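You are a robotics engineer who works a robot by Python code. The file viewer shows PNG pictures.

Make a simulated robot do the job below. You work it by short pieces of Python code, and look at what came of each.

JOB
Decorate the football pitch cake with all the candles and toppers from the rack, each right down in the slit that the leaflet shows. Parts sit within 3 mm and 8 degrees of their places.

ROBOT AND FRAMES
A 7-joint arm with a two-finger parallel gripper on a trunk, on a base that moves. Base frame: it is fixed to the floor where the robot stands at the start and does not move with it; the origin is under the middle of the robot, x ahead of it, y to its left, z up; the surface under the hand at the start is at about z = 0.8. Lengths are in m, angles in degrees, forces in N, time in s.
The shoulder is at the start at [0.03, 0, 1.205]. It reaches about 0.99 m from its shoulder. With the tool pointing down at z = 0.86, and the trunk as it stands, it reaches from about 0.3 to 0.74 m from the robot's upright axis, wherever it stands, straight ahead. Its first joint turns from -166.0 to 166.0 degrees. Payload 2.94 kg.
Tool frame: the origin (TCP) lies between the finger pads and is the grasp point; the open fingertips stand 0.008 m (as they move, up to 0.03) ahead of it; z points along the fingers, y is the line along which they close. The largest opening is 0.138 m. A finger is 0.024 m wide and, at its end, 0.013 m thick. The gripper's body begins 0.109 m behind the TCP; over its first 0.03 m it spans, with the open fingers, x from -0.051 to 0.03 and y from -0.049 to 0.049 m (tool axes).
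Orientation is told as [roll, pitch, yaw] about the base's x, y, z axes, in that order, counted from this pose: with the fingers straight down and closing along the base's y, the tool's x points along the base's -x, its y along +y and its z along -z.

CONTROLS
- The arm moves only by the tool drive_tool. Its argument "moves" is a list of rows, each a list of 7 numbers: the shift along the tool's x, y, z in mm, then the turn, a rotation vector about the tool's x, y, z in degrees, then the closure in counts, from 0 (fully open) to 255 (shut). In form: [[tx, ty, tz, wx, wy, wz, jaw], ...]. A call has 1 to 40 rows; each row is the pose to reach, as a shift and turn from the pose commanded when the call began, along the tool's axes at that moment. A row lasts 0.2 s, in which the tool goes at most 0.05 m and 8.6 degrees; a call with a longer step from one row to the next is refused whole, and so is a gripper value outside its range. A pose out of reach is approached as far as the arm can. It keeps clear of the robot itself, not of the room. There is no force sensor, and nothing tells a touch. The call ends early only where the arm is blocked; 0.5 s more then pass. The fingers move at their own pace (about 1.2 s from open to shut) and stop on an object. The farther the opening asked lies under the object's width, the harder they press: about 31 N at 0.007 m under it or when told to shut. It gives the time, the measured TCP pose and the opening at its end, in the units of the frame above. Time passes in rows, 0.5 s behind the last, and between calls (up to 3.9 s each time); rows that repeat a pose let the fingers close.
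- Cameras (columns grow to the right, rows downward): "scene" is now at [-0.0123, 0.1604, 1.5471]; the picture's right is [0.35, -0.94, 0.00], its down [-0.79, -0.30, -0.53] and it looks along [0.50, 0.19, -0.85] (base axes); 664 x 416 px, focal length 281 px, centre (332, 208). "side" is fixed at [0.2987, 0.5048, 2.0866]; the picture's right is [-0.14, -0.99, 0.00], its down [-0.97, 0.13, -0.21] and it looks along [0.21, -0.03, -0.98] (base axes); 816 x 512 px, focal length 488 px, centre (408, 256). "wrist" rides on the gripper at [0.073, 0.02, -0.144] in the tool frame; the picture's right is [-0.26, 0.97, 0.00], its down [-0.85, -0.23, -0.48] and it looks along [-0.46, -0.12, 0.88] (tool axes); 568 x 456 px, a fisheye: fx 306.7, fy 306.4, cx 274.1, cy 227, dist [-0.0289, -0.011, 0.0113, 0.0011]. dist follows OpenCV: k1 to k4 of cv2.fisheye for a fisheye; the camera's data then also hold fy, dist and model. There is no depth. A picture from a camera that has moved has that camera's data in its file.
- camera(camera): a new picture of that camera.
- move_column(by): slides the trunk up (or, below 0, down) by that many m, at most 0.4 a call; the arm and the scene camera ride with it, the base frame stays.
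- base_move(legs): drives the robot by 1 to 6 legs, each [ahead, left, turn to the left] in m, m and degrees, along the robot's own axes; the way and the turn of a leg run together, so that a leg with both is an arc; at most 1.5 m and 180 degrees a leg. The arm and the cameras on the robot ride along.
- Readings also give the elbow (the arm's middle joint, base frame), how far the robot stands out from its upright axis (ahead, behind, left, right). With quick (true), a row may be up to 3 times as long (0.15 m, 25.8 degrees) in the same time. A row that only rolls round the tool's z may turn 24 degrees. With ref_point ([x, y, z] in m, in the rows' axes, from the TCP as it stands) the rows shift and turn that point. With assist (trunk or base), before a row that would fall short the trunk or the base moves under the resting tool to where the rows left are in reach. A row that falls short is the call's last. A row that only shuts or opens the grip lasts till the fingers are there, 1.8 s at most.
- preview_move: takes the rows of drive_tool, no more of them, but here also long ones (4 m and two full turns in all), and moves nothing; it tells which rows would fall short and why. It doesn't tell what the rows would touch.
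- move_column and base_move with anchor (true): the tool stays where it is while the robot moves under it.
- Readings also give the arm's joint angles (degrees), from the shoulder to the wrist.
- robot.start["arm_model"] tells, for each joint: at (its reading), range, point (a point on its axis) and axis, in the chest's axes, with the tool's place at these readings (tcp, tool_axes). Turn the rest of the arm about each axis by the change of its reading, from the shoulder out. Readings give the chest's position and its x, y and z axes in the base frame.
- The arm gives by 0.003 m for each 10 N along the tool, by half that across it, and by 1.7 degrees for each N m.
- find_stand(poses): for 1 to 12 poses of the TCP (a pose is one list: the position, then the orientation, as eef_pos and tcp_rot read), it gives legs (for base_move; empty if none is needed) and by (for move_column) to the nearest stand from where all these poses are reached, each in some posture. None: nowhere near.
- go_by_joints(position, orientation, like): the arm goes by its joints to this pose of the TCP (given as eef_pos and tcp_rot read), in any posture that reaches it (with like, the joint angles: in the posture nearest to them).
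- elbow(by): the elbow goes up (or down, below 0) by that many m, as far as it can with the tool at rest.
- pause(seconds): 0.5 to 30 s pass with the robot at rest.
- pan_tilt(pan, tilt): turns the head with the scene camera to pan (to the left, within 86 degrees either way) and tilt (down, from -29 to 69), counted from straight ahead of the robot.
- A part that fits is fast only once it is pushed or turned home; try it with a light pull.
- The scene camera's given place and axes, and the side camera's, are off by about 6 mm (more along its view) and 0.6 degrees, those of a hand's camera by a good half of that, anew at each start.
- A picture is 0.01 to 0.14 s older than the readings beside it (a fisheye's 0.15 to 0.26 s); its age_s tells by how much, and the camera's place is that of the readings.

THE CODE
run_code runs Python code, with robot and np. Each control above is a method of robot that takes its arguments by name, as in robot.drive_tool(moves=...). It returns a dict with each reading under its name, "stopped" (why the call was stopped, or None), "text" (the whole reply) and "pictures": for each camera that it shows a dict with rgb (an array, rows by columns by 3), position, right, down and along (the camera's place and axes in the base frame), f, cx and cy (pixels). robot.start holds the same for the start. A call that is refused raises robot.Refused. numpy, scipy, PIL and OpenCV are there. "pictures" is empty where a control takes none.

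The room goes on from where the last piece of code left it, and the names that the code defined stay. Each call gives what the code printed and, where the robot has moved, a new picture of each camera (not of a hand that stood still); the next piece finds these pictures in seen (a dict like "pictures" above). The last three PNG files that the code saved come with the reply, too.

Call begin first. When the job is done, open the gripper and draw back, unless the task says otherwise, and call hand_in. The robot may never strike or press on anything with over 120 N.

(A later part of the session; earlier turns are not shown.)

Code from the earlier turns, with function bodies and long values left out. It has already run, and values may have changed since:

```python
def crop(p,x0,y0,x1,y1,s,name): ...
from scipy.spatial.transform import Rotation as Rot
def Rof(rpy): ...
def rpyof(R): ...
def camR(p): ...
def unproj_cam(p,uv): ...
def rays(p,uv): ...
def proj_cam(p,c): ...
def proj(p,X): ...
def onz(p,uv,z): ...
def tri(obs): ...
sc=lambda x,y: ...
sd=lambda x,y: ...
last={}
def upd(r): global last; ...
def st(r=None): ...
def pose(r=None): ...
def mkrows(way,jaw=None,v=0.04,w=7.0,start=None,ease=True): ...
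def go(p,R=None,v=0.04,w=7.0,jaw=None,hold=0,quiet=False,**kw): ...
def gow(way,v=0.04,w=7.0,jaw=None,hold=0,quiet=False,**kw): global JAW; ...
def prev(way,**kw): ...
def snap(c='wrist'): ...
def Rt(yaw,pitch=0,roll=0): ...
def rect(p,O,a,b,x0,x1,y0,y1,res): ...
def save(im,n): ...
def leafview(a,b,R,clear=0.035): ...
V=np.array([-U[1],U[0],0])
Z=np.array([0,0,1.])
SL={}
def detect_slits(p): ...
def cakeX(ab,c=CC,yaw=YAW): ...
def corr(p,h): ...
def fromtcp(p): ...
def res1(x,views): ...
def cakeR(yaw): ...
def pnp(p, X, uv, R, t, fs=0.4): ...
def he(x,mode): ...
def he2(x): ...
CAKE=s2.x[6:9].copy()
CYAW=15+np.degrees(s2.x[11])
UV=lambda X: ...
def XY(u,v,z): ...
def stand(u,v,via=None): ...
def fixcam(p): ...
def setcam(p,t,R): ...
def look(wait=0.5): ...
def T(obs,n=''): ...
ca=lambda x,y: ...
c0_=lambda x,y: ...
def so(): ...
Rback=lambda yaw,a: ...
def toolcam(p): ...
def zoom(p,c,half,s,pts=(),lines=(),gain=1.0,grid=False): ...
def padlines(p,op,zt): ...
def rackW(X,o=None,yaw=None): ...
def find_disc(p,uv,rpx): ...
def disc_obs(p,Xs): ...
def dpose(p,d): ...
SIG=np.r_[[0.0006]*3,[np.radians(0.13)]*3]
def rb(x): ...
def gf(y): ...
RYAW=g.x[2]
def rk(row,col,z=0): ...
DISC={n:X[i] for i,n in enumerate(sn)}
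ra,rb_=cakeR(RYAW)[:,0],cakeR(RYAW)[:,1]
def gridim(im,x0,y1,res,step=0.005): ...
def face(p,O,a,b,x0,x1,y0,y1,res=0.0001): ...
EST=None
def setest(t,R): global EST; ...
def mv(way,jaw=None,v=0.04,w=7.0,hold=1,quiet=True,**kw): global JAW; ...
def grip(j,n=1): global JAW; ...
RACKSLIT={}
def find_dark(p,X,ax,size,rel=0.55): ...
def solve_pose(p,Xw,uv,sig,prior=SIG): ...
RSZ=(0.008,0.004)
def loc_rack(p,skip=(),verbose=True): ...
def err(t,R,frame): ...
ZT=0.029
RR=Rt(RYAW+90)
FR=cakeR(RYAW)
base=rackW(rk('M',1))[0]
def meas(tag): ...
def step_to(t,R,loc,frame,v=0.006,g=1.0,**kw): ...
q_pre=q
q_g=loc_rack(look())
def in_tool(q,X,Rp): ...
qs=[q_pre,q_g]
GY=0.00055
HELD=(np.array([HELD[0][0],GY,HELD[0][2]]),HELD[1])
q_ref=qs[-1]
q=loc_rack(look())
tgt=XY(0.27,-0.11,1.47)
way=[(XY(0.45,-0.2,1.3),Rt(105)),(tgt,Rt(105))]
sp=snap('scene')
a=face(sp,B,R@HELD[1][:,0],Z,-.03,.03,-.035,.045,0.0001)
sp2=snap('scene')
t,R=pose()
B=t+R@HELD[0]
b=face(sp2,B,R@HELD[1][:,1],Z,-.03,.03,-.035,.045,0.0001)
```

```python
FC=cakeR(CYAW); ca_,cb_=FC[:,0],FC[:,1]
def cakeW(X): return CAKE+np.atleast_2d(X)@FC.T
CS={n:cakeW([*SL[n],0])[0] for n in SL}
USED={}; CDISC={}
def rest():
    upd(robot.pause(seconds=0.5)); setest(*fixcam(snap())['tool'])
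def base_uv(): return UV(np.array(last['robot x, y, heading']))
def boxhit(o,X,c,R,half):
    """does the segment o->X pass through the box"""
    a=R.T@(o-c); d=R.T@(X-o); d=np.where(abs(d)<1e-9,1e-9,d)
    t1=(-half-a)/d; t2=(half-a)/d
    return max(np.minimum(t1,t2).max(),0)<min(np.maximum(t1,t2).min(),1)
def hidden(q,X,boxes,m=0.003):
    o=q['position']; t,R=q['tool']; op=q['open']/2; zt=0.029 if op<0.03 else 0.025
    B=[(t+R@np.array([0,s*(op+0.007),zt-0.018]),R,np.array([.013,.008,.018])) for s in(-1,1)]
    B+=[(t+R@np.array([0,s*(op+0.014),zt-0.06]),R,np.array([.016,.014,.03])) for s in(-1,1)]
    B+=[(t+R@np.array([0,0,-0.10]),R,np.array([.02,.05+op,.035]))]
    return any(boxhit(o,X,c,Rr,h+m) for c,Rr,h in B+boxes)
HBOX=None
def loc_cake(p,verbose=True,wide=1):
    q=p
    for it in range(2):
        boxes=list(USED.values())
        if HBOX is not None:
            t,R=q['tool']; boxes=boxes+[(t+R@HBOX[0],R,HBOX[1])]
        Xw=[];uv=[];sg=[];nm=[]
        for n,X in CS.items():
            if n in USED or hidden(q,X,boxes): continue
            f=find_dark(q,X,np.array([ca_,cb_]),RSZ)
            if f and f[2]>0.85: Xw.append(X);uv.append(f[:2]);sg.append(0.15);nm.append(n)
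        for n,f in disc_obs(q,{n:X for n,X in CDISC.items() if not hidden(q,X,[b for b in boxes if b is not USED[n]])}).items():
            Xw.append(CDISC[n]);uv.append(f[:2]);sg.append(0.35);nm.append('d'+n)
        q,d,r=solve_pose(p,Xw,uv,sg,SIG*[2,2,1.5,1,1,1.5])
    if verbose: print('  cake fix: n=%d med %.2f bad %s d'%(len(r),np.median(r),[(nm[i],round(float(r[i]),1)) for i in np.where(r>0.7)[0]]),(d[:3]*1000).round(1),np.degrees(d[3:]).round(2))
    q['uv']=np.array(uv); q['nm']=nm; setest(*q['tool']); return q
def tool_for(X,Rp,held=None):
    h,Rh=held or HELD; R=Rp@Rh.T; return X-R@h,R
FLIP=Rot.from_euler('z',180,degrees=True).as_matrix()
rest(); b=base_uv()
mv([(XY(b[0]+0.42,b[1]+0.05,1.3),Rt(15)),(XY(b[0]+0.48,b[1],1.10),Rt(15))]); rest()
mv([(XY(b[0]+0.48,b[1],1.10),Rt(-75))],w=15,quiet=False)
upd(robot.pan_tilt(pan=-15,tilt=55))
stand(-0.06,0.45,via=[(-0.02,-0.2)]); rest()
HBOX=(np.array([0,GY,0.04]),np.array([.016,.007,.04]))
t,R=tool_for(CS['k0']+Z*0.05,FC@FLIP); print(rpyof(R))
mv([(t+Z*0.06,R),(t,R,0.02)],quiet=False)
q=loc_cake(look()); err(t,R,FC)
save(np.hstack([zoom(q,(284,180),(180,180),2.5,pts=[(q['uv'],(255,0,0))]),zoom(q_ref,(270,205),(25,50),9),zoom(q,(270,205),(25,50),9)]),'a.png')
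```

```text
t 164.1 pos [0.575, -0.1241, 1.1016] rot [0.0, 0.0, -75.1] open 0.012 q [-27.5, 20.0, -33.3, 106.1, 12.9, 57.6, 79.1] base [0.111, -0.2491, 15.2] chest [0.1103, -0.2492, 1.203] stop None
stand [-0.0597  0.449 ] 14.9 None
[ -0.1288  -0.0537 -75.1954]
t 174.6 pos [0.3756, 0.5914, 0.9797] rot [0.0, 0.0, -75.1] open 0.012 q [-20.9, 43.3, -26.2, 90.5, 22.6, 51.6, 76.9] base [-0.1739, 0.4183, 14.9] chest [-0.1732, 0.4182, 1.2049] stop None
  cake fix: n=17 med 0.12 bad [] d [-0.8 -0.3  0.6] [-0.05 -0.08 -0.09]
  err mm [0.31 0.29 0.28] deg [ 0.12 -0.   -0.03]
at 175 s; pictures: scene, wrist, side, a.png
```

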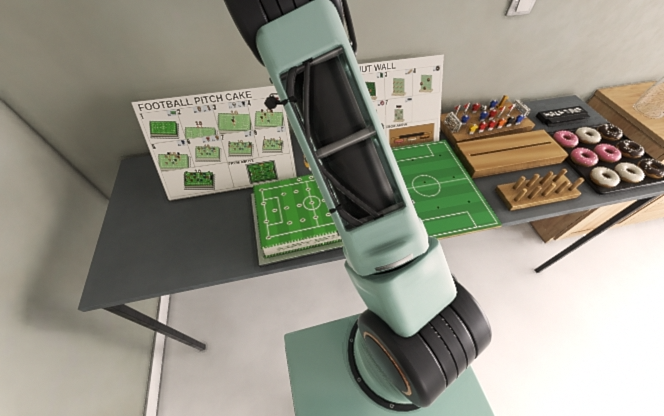

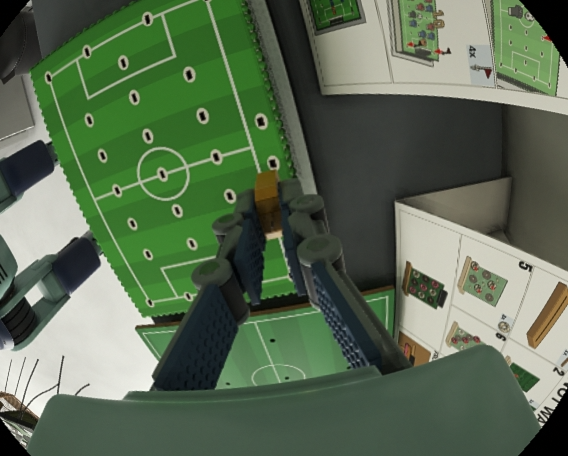

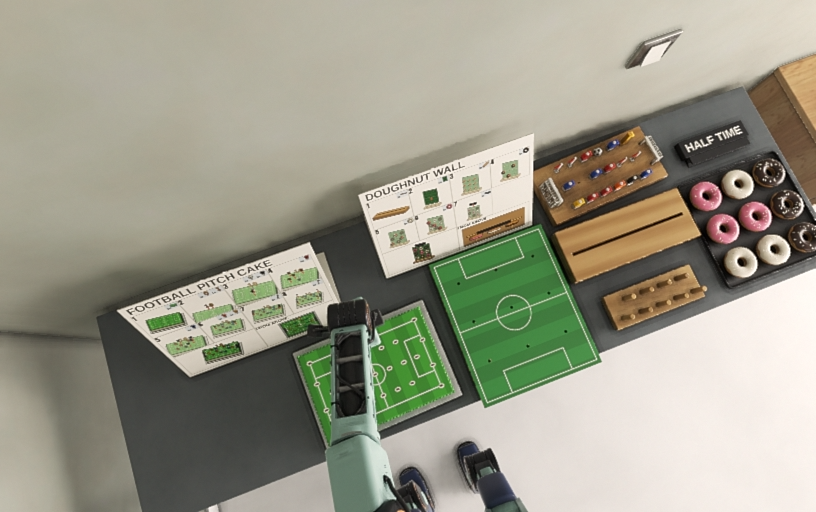

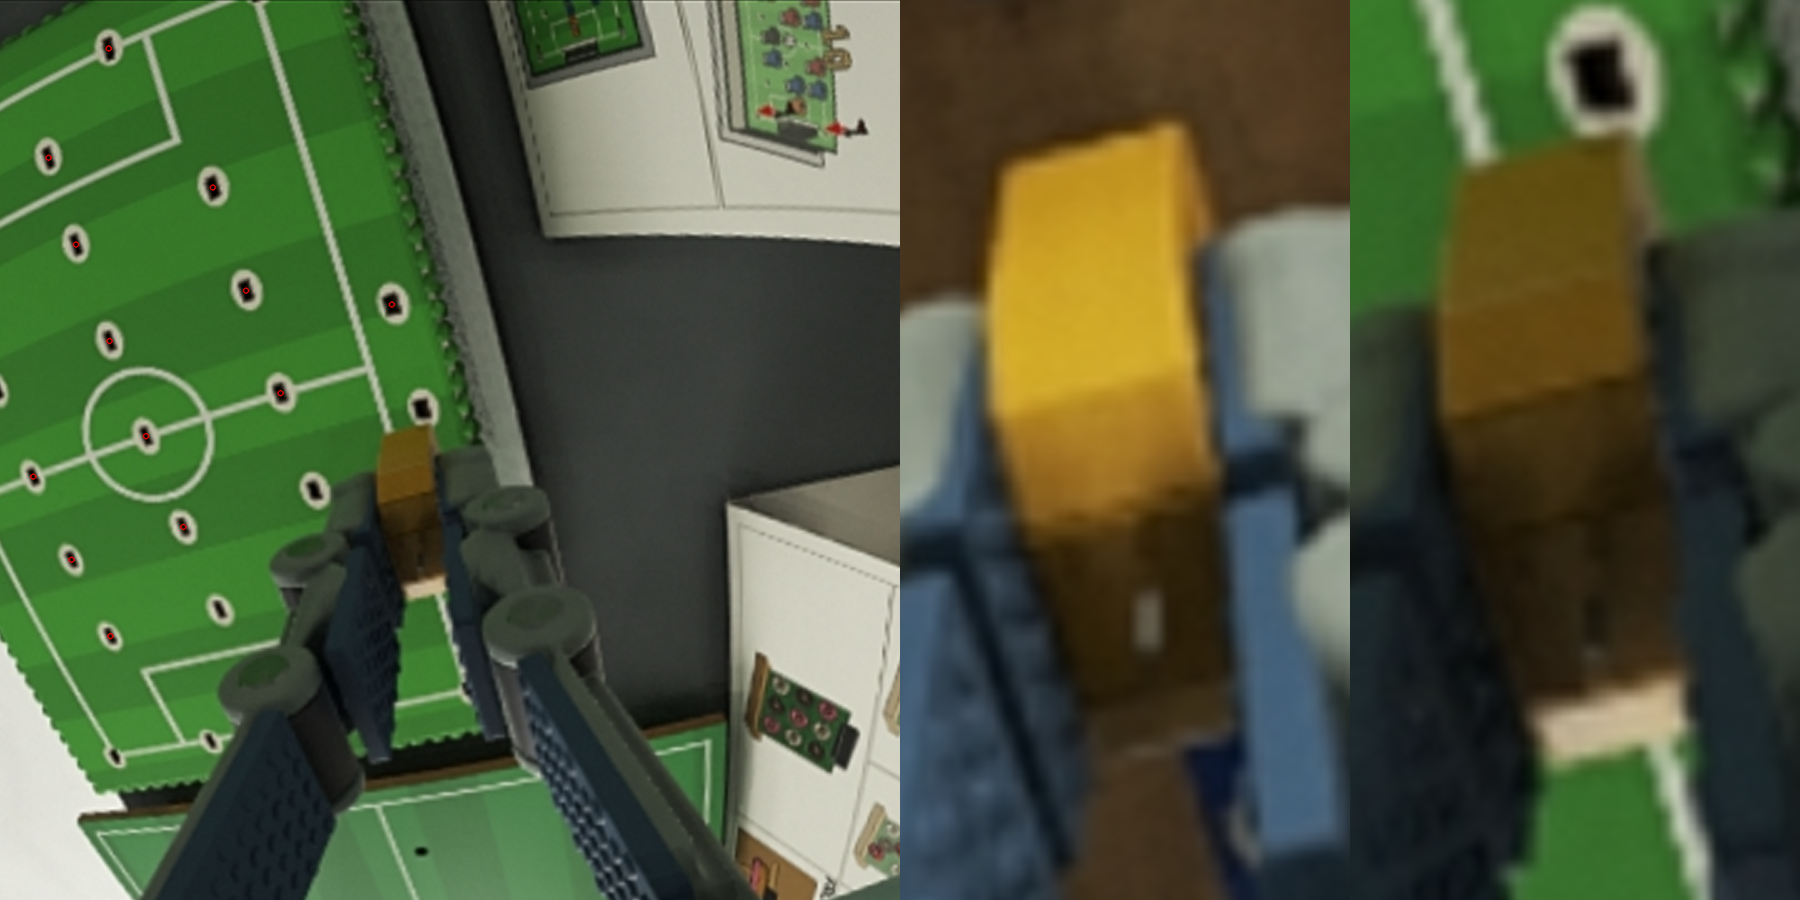

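```python
def perr(X,Rp,frame=None):
    t,R=EST; e=FC.T@(t+R@HELD[0]-X)*1000; a=FC.T@Rot.from_matrix(R@HELD[1]@Rp.T).as_rotvec(degrees=True)
    return e,a
def down_to(X,Rp,h,v=0.004,g=0.8,gr=0.6,verbose=False):
    t,R=tool_for(X+Z*h,Rp)
    R2=Rot.from_rotvec(Rot.from_matrix(R@EST[1].T).as_rotvec()*gr).as_matrix()@EST[1]
    cur=EST[0]+EST[1]@HELD[0]; tg=cur+(X-cur)*g; tg[2]=X[2]+h
    mv([(tg-R2@HELD[0],R2,v)],hold=1)
    q=loc_cake(look(),verbose=verbose); e,a=perr(X,Rp)
    print('  h %.1f -> '%(h*1000),e.round(2),a.round(2),'n',len(q['nm']),'open',last['opening']); return q,e,a
X=CS['k0'];Rp=FC@FLIP; qs=[]
for h in [0.034,0.024,0.016]:
    q,e,a=down_to(X,Rp,h); qs.append(q)
save(np.hstack([zoom(q,(270,200),(35,55),6,gain=1.5) for q in qs]),'a.png')
```

```text
h 34.0 ->  [-0.33 -0.55 34.22] [ 0.16 -0.04 -0.02] n 17 open 0.012
  h 24.0 ->  [-0.31 -0.7  23.95] [ 0.13  0.01 -0.06] n 17 open 0.012
  h 16.0 ->  [-0.08 -0.19 16.22] [-0.36  0.1  -0.06] n 17 open 0.012
at 180 s; pictures: scene, wrist, side, a.png
```

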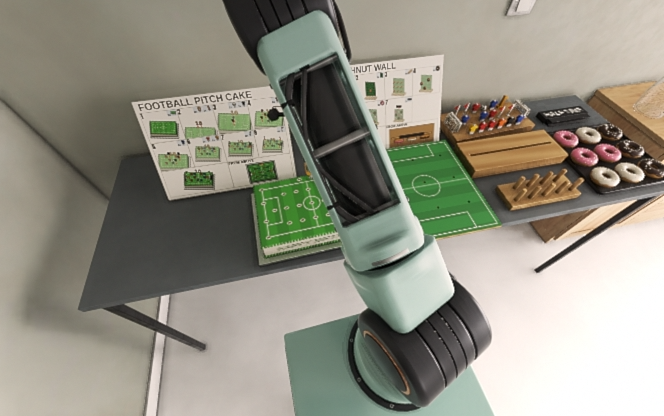

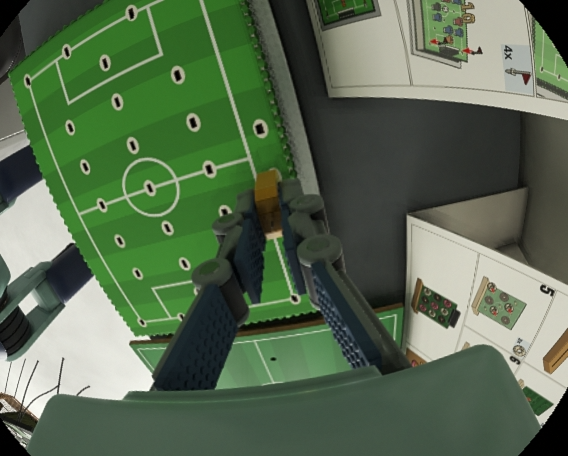

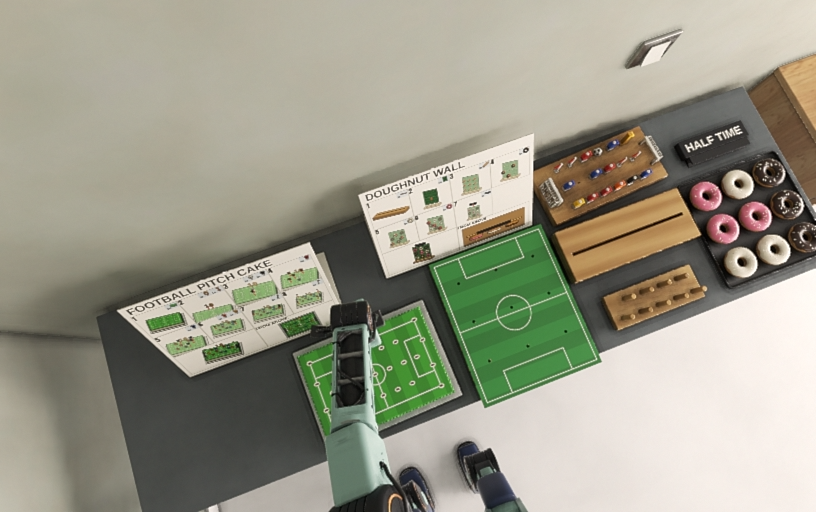

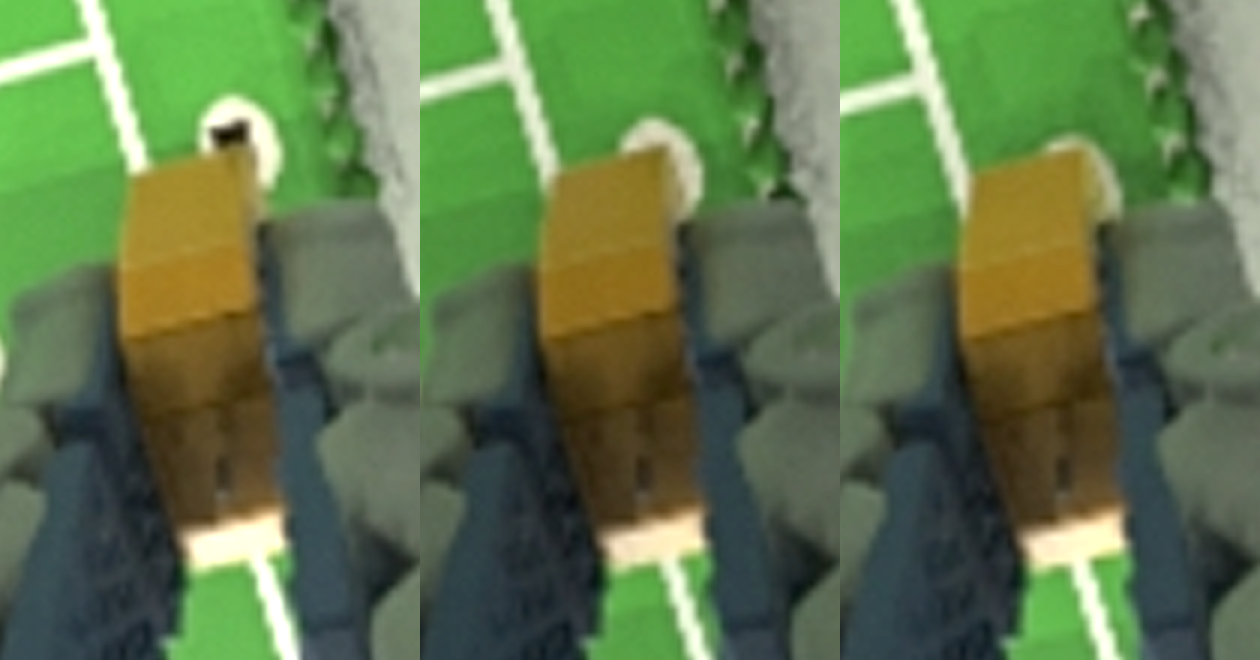

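```python
qs=[]
for h in [0.011,0.006,0.002,0.0]:
    q,e,a=down_to(X,Rp,h,g=0.5,gr=0.3); qs.append(q)
    if e[2]-h*1000>1.2: break
save(np.hstack([zoom(q,(270,200),(30,55),6,gain=1.5) for q in qs]),'a.png')
```

```text
h 11.0 ->  [-0.14 -0.12 11.14] [-0.36  0.09 -0.04] n 16 open 0.012
  h 6.0 ->  [-0.03 -0.23  5.71] [ 0.03 -0.05 -0.07] n 16 open 0.012
  h 2.0 ->  [ 0.15 -0.34  1.65] [ 0.1  -0.04 -0.09] n 15 open 0.012
  h 0.0 ->  [ 0.24 -0.2   0.69] [-0.08  0.01 -0.07] n 15 open 0.012
at 184 s; pictures: scene, wrist, side, a.png
```

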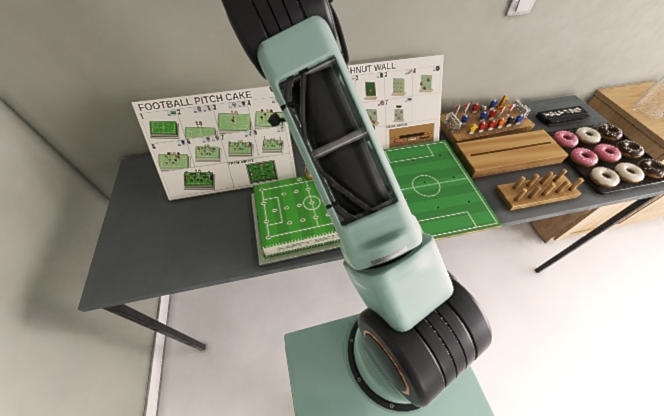

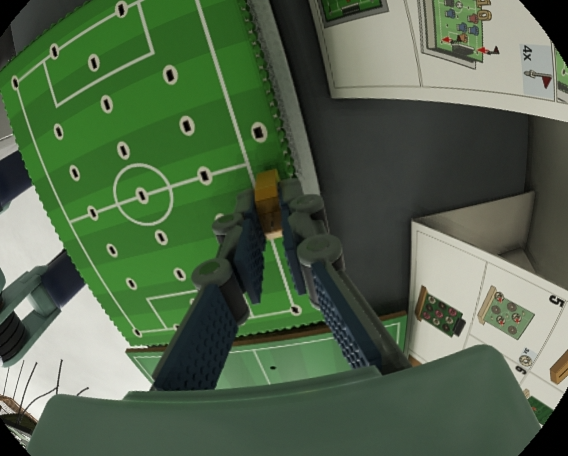

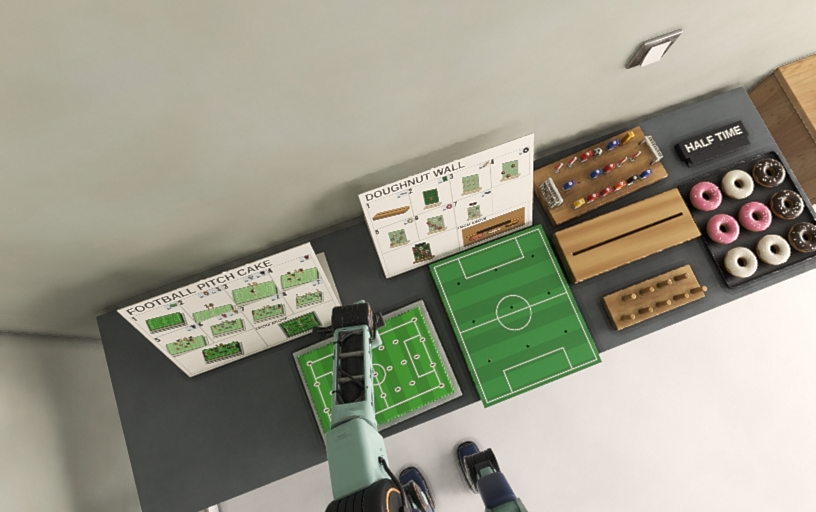

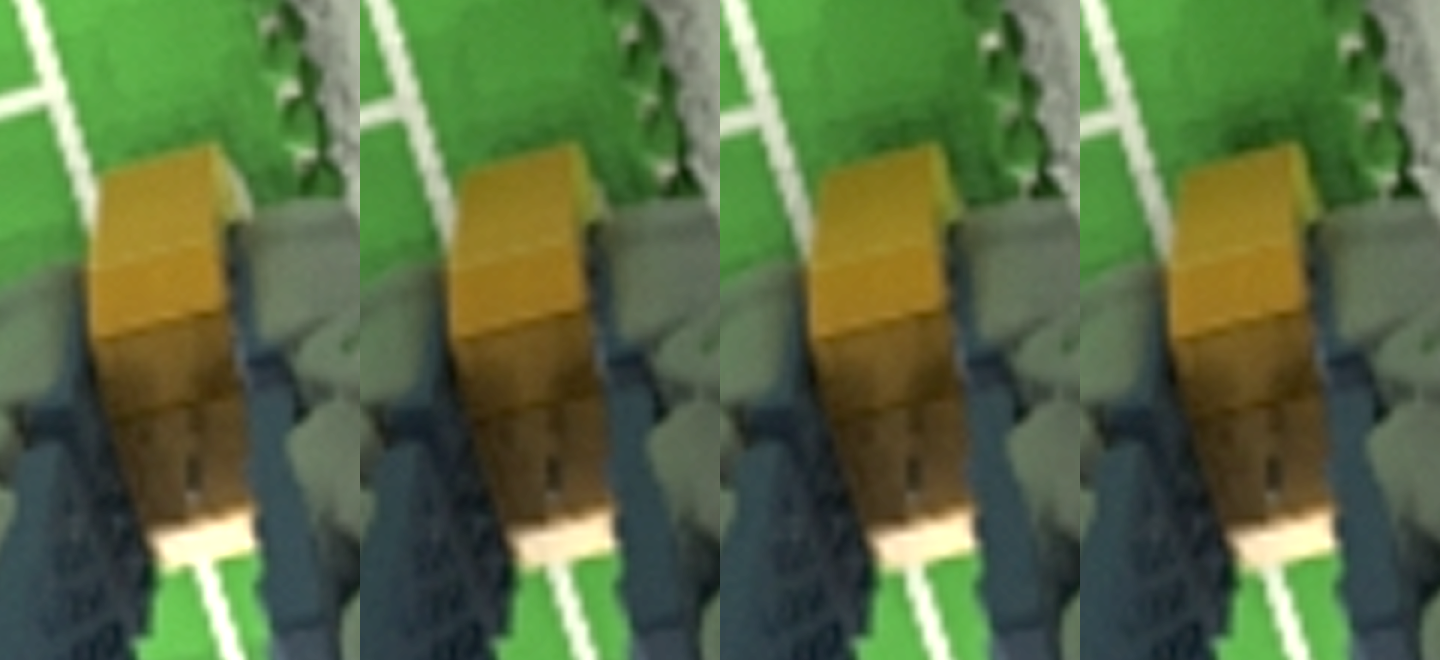

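```python
def push(d):
    mv([(EST[0]-Z*d,EST[1],0.002)]); q=loc_cake(look(),verbose=False); e,a=perr(X,Rp); print('  push %.1f -> '%(d*1000),e.round(2),a.round(2),last['opening']); return q,e,a
q,e,a=push(0.0015); q,e,a=push(0.0015)
```

```text
push 1.5 ->  [ 0.3  -0.16 -0.06] [-0.19 -0.01 -0.05] 0.012
  push 1.5 ->  [ 0.28 -0.15 -1.76] [-0.18 -0.   -0.03] 0.012
at 186 s; pictures: scene, wrist, side
```

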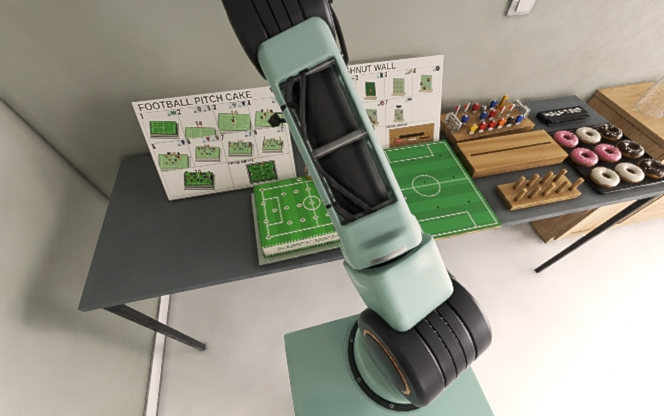

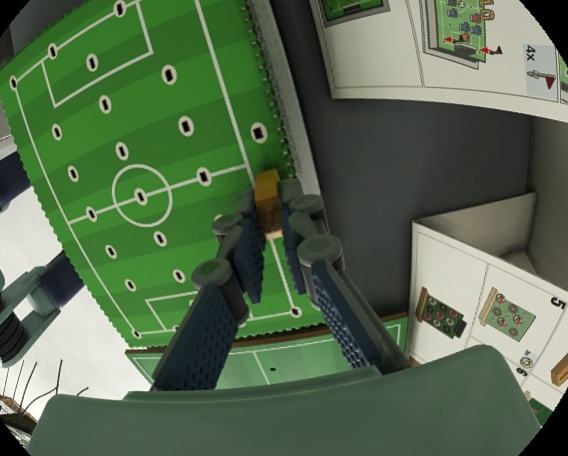

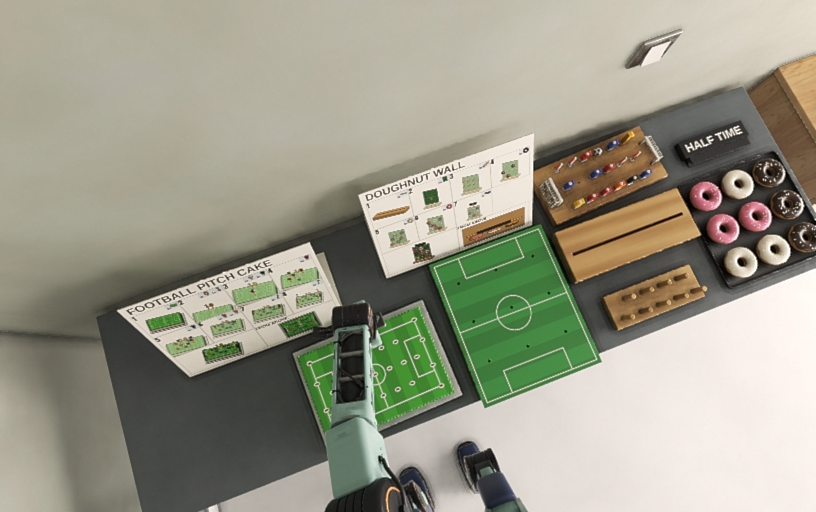

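```python
qa=q
q,e,a=push(0.001); qb=q
q,e,a=push(0.001); qc=q
save(np.hstack([zoom(q,(270,205),(25,45),7,gain=1.6) for q in [qs[-1],qa,qb,qc]]),'a.png')
```

```text
push 1.0 ->  [ 0.28 -0.15 -1.78] [-0.16 -0.01 -0.02] 0.012
  push 1.0 ->  [ 0.05 -0.21 -1.82] [-0.15 -0.07 -0.09] 0.012
at 188 s; pictures: scene, wrist, side, a.png
```

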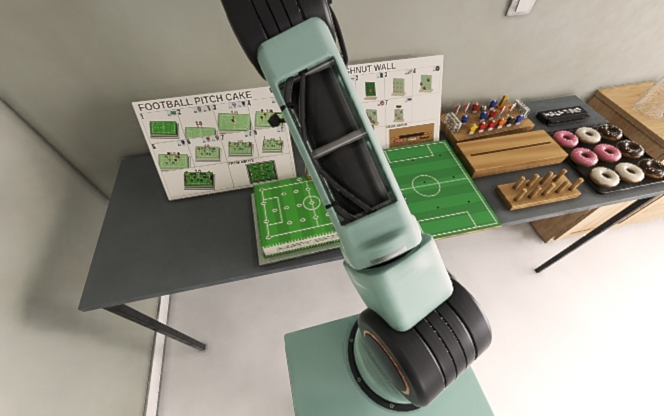

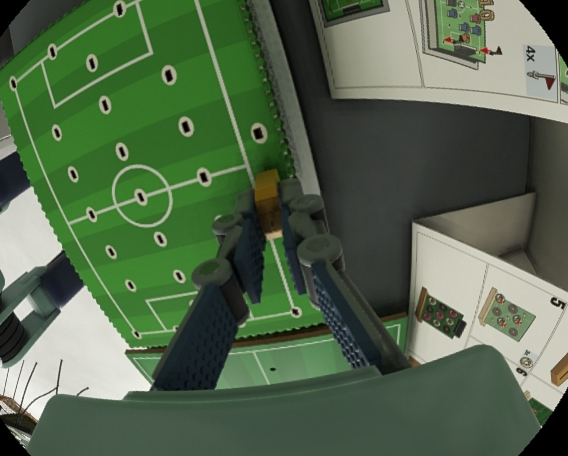

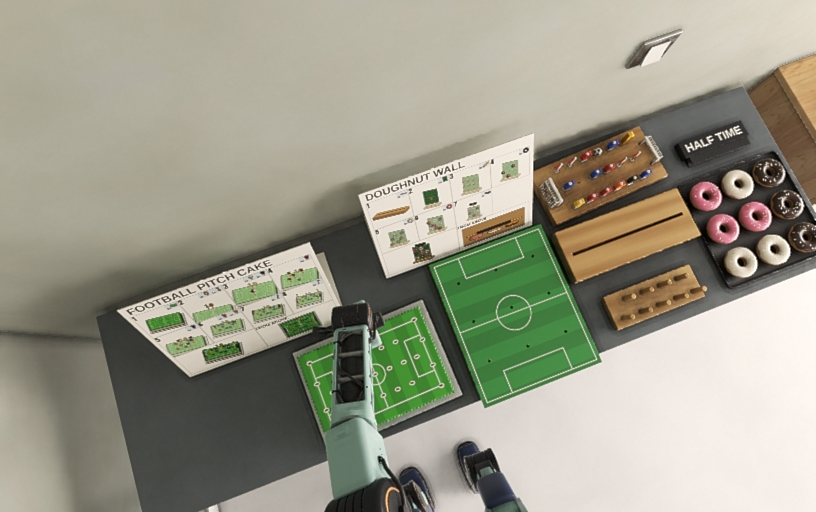

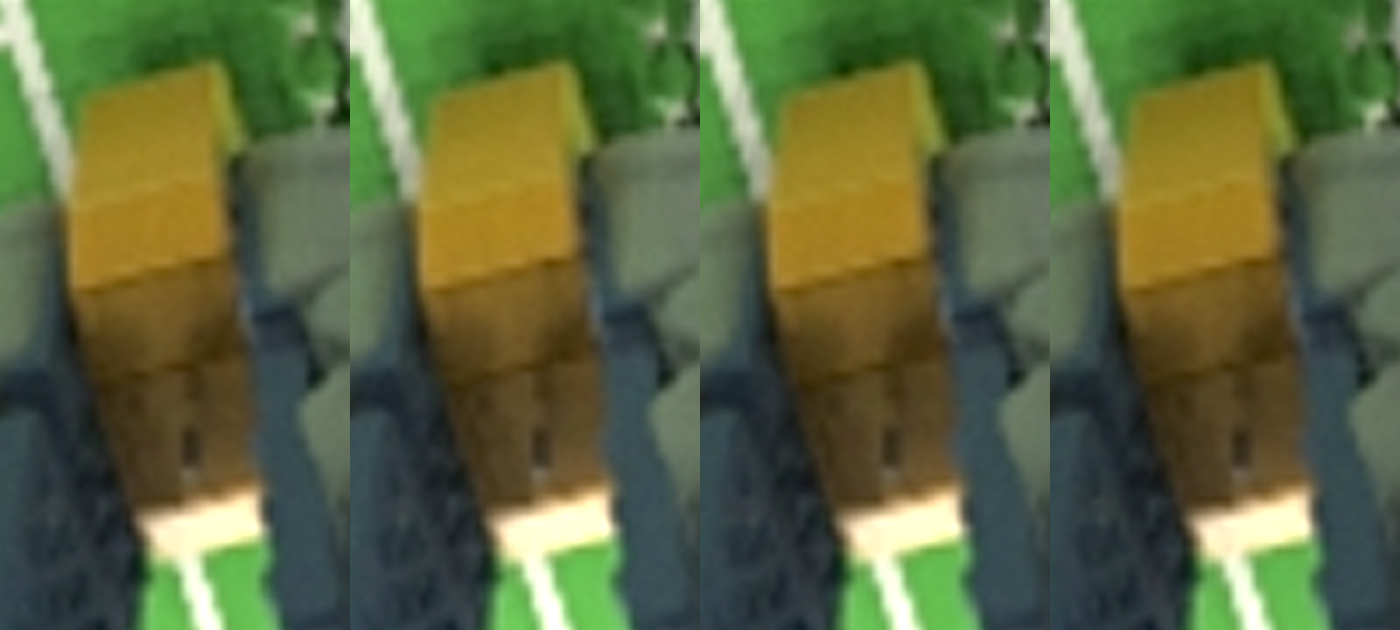

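```python
q,e,a=push(0.0015)
mv([(EST[0]+Z*0.003,EST[1],0.002)]); q=loc_cake(look(),verbose=False); print(perr(X,Rp))
print(grip(226),grip(205)); q1=loc_cake(look(),verbose=False); print(perr(X,Rp))
HBOX=None
USED['k0']=(X+Z*0.03,FC,np.array([.016,.007,.03]))
mv([(EST[0]+Z*0.04,EST[1],0.008)]); q2=loc_cake(look())
mv([(EST[0]+Z*0.02,EST[1],0.02)])
mv([(EST[0]-cb_*0.03+Z*0.0,Rt(15,25))],jaw=100,w=10); q3=loc_cake(look())
save(np.hstack([zoom(q1,(270,205),(25,45),7,gain=1.6),zoom(q2,(270,185),(25,45),7,gain=1.6),face(q3,X-cb_*0.006,ca_,Z,-.03,.03,-.015,.067,0.082/630)[:630]]),'a.png')
```

```text
push 1.5 ->  [ 0.25 -0.33 -1.84] [ 0.11 -0.02 -0.09] 0.012
!! off [-1.8 -1.9  4.2] None
(array([-0.0966, -0.3231, -2.0306]), array([ 0.0792, -0.0286, -0.1066]))
0.0152 0.0273
(array([ 0.0992,  0.6096, -3.0874]), array([ 0.1221, -0.0442, -0.0794]))
  cake fix: n=17 med 0.15 bad [] d [-0.7 -0.4  1. ] [ 0.01 -0.11  0.  ]
Traceback (most recent call last):
  File "code35", line 9, in <module>
    mv([(EST[0]-cb_*0.03+Z*0.0,Rt(15,25))],jaw=100,w=10); q3=loc_cake(look())
    ~~^^^^^^^^^^^^^^^^^^^^^^^^^^^^^^^^^^^^^^^^^^^^^^^^^^
  File "code23", line 12, in mv
    r=upd(robot.drive_tool(moves=rows,**kw)); setest(*way[-1][:2])
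          ~~~~~~~~~~~~~~~~^^^^^^^^^^^^^^^^^
Refused: row 1 steps farther than a row can; nothing moved
at 195 s; pictures: scene, wrist, side
```

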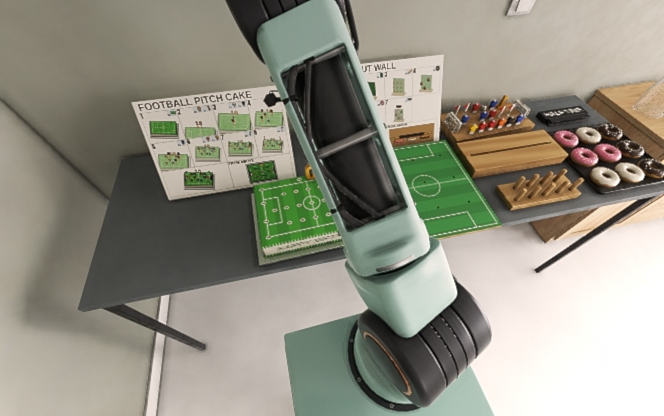

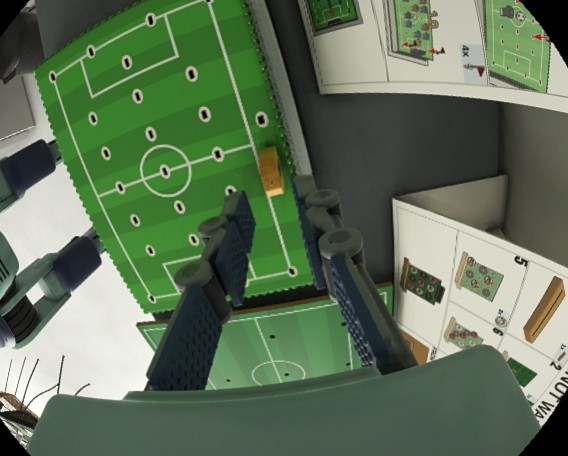

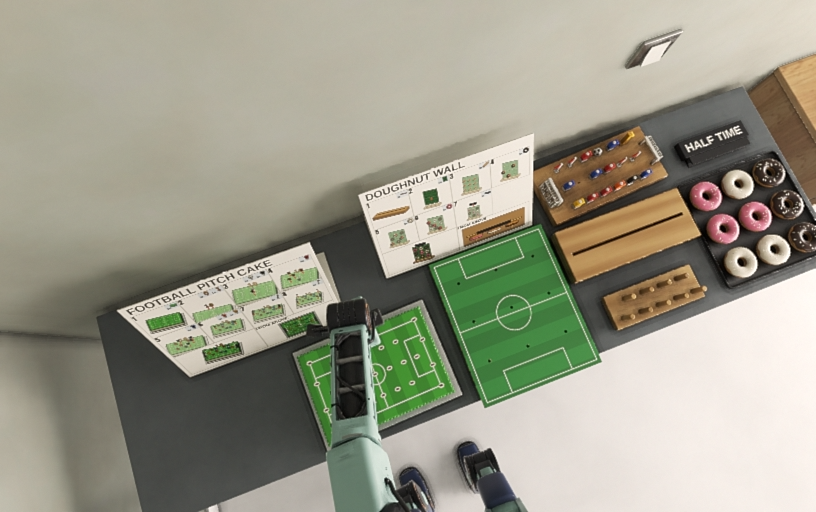

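```python
mv([(EST[0]-cb_*0.03,Rt(15,0))],jaw=100); mv([(XY(0.49,0.475,0.955),Rt(15,25))]); rest(); q3=loc_cake(look())
save(np.hstack([zoom(q1,(270,205),(25,45),7,gain=1.6),zoom(q2,(270,185),(25,45),7,gain=1.6),face(q3,X-cb_*0.006,ca_,Z,-.03,.03,-.015,.067,0.082/630)[:630]]),'a.png'); st()
```

```text
cake fix: n=17 med 0.10 bad [] d [-1.9 -1.2 -0.5] [-0.02  0.03 -0.04]
t 200.1 pos [0.3517, 0.5864, 0.9553] rot [0.0, -24.8, 15.1] open 0.0841 q [-7.2, 30.8, -4.0, 121.4, 4.6, 3.2, -0.4] base [-0.1739, 0.4183, 14.9] chest [-0.1718, 0.4164, 1.2039] stop None
at 200 s; pictures: scene, wrist, side, a.png
```

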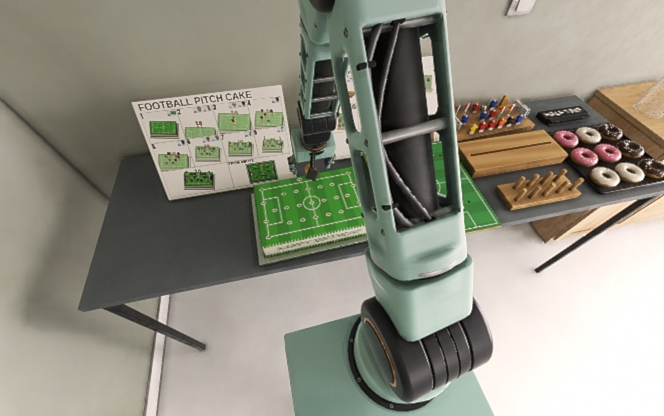

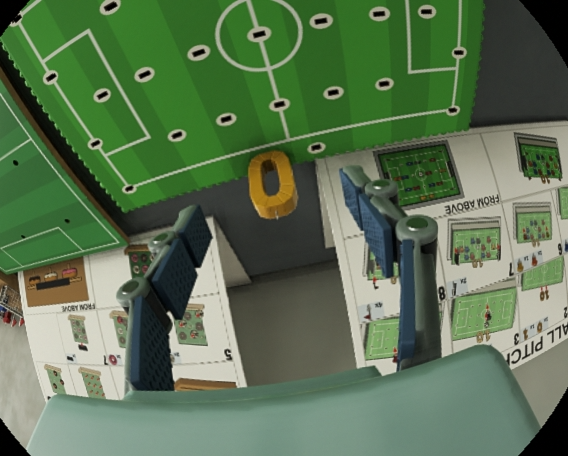

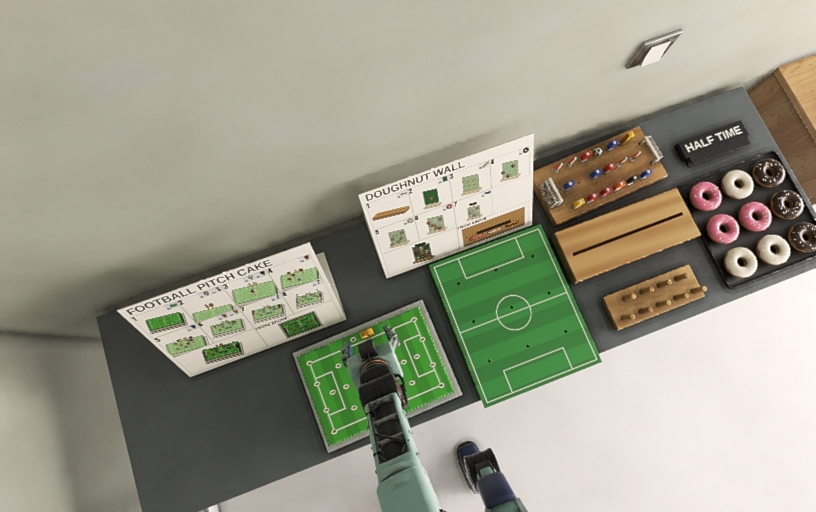

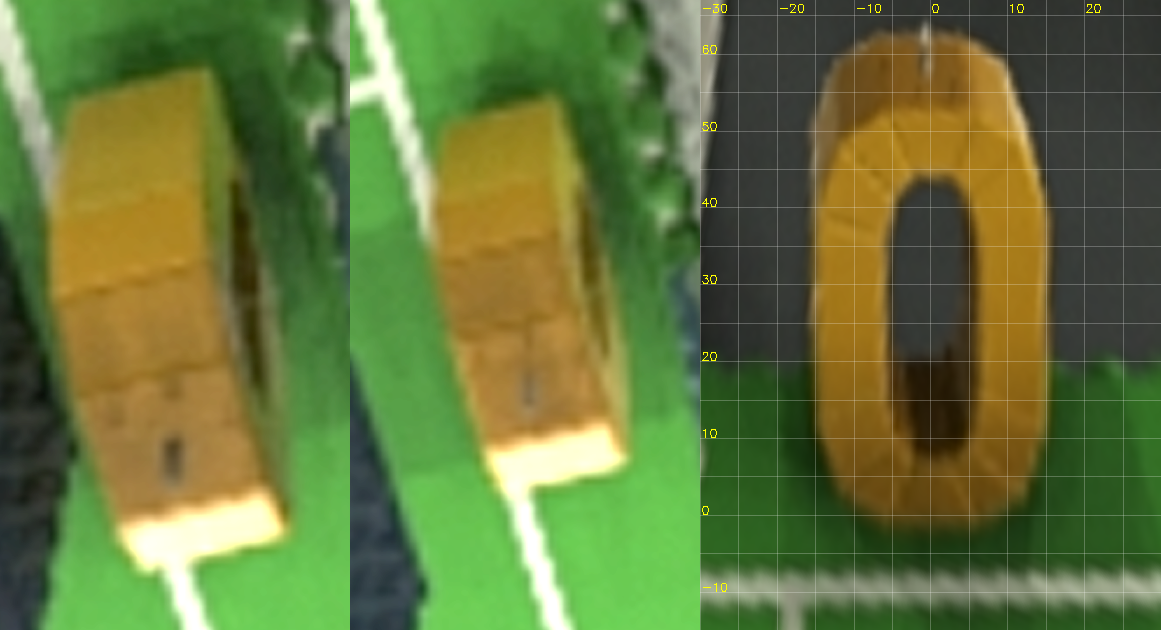

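```python
SEAT=-0.0018
def tidy(yaw,z=1.10,jaw=None):
    """carry pose before the body, tool down, at this yaw"""
    rest(); b=base_uv(); t,R=EST; y0=rpyof(R)[2]; tg=XY(b[0]+0.48,b[1],z)
    mv([(np.r_[t[:2],max(t[2],min(z,t[2]+0.05))],R),(tg,Rt(y0))],jaw=jaw,hold=0)
    n=int(np.ceil(abs(yaw-y0)/80))
    if abs(yaw-y0)>1: mv([(tg,Rt(y0+(yaw-y0)*i/n)) for i in range(1,n+1)],w=14,hold=1)
def to_rack(v,u=0.06,yaw=None):
    tidy(RYAW+90 if yaw is None else yaw); v=min(v,-0.25)
    b=base_uv()
    stand(u,v,via=[(-0.02,-0.2)] if b[1]>-0.15 else None); rest()
def to_cake(yaw,v=0.45):
    tidy(yaw); stand(-0.06,v,via=[(-0.02,-0.2)]); rest()
def reach_u(): return base_uv()[0]+last['stands out'][0]
def rack_step(B,Rg,h,gy=None,v=0.006,g=0.85,skip=()):
    t=B+Z*h-Rg@np.array([0,GY,ZT])
    R2=Rot.from_rotvec(Rot.from_matrix(Rg@EST[1].T).as_rotvec()*0.6).as_matrix()@EST[1]
    tip=EST[0]+EST[1]@np.array([0,GY,ZT]); tg=tip+(B-tip)*g; tg[2]=B[2]+h
    mv([(tg-R2@np.array([0,GY,ZT]),R2,v)])
    q=loc_rack(look(),verbose=False,skip=skip)
    e=FR.T@(EST[0]+EST[1]@np.array([0,GY,ZT])-B)*1000; a=FR.T@Rot.from_matrix(EST[1]@Rg.T).as_rotvec(degrees=True)
    print('  tips %.0f -> '%(h*1000),e.round(2),a.round(2),'n',len(q['uv']),'out %.3f'%reach_u()); return q,e,a
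def approach(slot,hs,jaw=205,Rg=None,B=None):
    global PB,PRG,PSLOT,q_pre
    PB=rackW(rk(slot[0],int(slot[1])))[0] if B is None else B; PRG=RR if Rg is None else Rg; PSLOT=slot
    t=PB+Z*0.085-PRG@np.array([0,GY,ZT])
    mv([(t+Z*0.02-rb_*0.035,PRG),(t,PRG,0.012)],jaw=jaw,hold=2)
    q=loc_rack(look()); print('  out %.3f'%reach_u(),'q',last['joint angles'])
    assert reach_u()<0.792
    for h in hs: q,e,a=rack_step(PB,PRG,h)
    for i in range(2):
        if abs(e[1])<0.55 and abs(e[0])<1.5: break
        rack_step(PB,PRG,hs[-1]+0.005); q,e,a=rack_step(PB,PRG,hs[-1])
    q_pre=q; return q
def rack_boxes(): return []
to_rack(-0.35); st()
q=approach('F5',[0.06,0.044,0.030]); st()
save(zoom(q,(268,200),(70,80),5,pts=[(q['uv'],(0,255,0))]),'a.png')
```

```text
stand [ 0.0662 -0.3512] 15.7 None
t 212.6 pos [0.6138, -0.1927, 1.101] rot [-0.2, -0.1, 107.0] open 0.0841 q [6.7, 17.1, 7.9, 106.8, -2.6, 56.0, -89.1] base [0.155, -0.3224, 15.6] chest [0.1533, -0.3211, 1.2041] stop None
  rack fix: n=7 med 0.09 bad [] d [-0.2  0.6 -0. ] [-0.02 -0.03 -0.06]
  out 0.785 q [5.2, 58.5, 6.3, 62.8, -6.2, 59.2, -89.7]
  tips 60 ->  [ 0.54  0.6  59.82] [-0.13  0.02 -0.18] n 7 out 0.786
  tips 44 ->  [-0.13  0.02 44.72] [ 0.29 -0.07 -0.18] n 7 out 0.784
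  tips 30 ->  [-0.1  -0.21 29.36] [ 0.31 -0.08  0.27] n 7 out 0.784
t 220.5 pos [0.805, -0.1645, 0.8842] rot [-0.2, 0.1, 106.9] open 0.0269 q [5.1, 63.3, 6.2, 63.1, -7.0, 53.7, -89.8] base [0.1551, -0.3224, 15.7] chest [0.1533, -0.3211, 1.2041] stop None
at 221 s; pictures: scene, wrist, side, a.png
```

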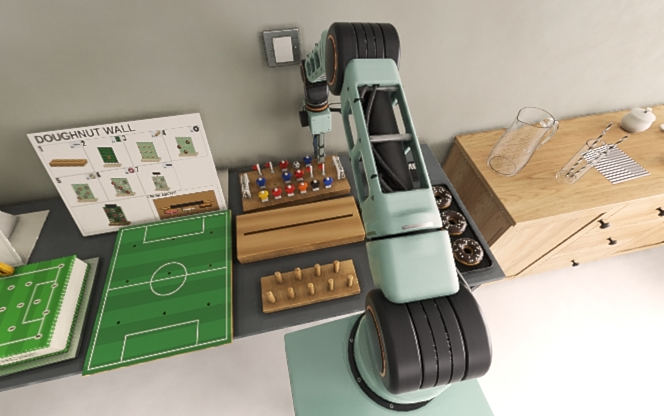

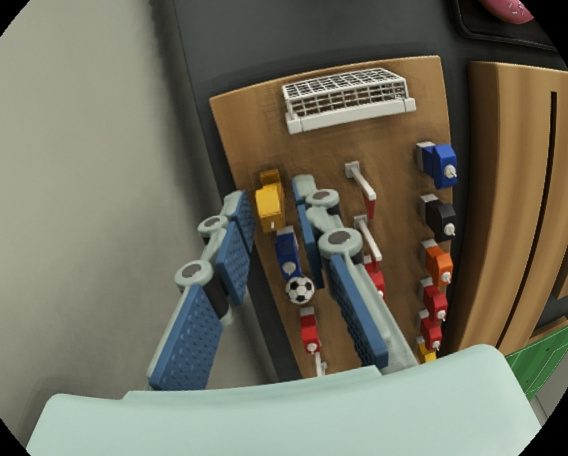

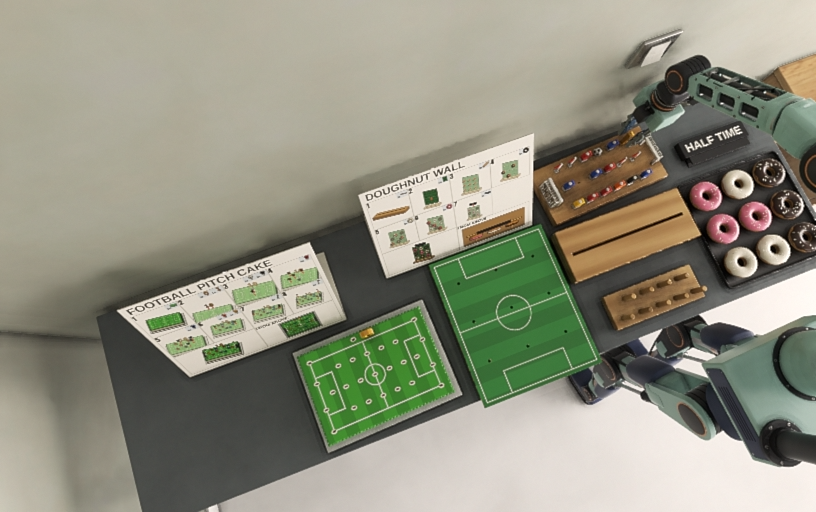

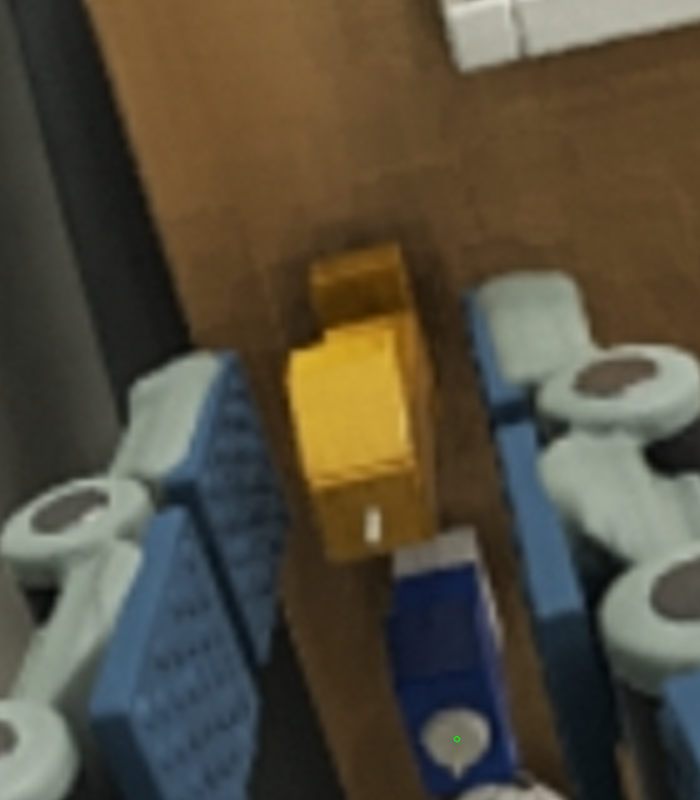

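```python
def take(closing=(226,236),jfin=255,half=(.016,.007,.04),slits=None):
    global HELD,HBOX,q_ref,q_g
    ops=[grip(j) for j in closing]+[grip(jfin,2)]
    skip=(PSLOT,)
    q_g=loc_rack(look(),skip=skip,verbose=False); h,Rh=in_tool(q_g,PB,FR)
    print('  openings',ops,'held',(h*1000).round(2))
    # the pads centre the part across them
    tipy=(q_g['tool'][1].T@(PB+Z*(h[2]-ZT)-q_g['tool'][0]))[1]
    HELD=(h+np.array([0,GY-tipy,0]),Rh)
    qs=[q_pre,q_g]; t0,R0_=q_g['tool']
    for dz in [0.005,0.014,0.026]:
        t=EST[0]+(t0-EST[0])*0.7; t[2]=t0[2]+dz
        mv([(t,EST[1],0.004)]); qs.append(loc_rack(look(),skip=skip,verbose=False)); e=FR.T@(EST[0]-t0)*1000; print('  lift',e.round(2),last['opening'])
    q_ref=qs[-1]
    DISC.pop(PSLOT,None)
    for n,X in (slits or {PSLOT:PB}).items(): RACKSLIT[n]=X+Z*0.0015
    HBOX=(HELD[0]+np.array([0,0,-0.018]),np.array(half))
    mv([(np.r_[t0[:2],t0[2]+0.09],EST[1],0.012)]); qs.append(look())
    mv([(EST[0]-rb_*0.06+Z*0.01,EST[1],0.02)],hold=0)
    save(np.hstack([zoom(q,(270,205),(23,50),5,gain=1.2) for q in qs]),'a.png')
def hover(slit,flip=True,X_=None):
    global X,Rp,PSLIT
    PSLIT=slit; X=CS[slit] if X_ is None else X_; Rp=FC@FLIP if flip else FC
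    t,R=tool_for(X+Z*0.095,Rp)
    to_cake(rpyof(R)[2],v=float(np.clip(UV(X)[1],0.40,0.47)))
    mv([(t+Z*0.03,R),(t,R,0.015)],hold=2)
    q=loc_cake(look()); e,a=perr(X,Rp); print('  hover',e.round(2),a.round(2),last['opening'],last['joint angles'])
    q,e,a=down_to(X,Rp,0.06,v=0.008)
    save(np.hstack([zoom(q_ref,(270,205),(25,50),7,gain=1.2),zoom(q,(270,205),(25,50),7,gain=1.5),zoom(q,(284,175),(175,175),2,pts=[(q['uv'],(255,0,0))])]),'b.png')
    return q
take(); q=hover('k1')
```

```text
openings [0.016, 0.012, 0.012] held [ 0.04  0.31 59.13]
  lift [ 0.08 -0.1   4.91] 0.012
  lift [ 0.01  0.49 14.28] 0.012
  lift [ 0.02  0.27 26.16] 0.012
stand [-0.0592  0.4709] 15.2 None
  cake fix: n=15 med 0.12 bad [] d [-1.2 -0.  -0.4] [ 0.05 -0.09  0.03]
  hover [ 0.57 -1.8  94.42] [ 0.13 -0.06  0.1 ] 0.012 [-16.1, 37.0, -17.1, 90.2, 12.6, 54.7, 84.7]
  h 60.0 ->  [-0.62 -1.29 60.34] [ 0.13 -0.04  0.12] n 14 open 0.012
at 249 s; pictures: scene, wrist, side, a.png, b.png
```

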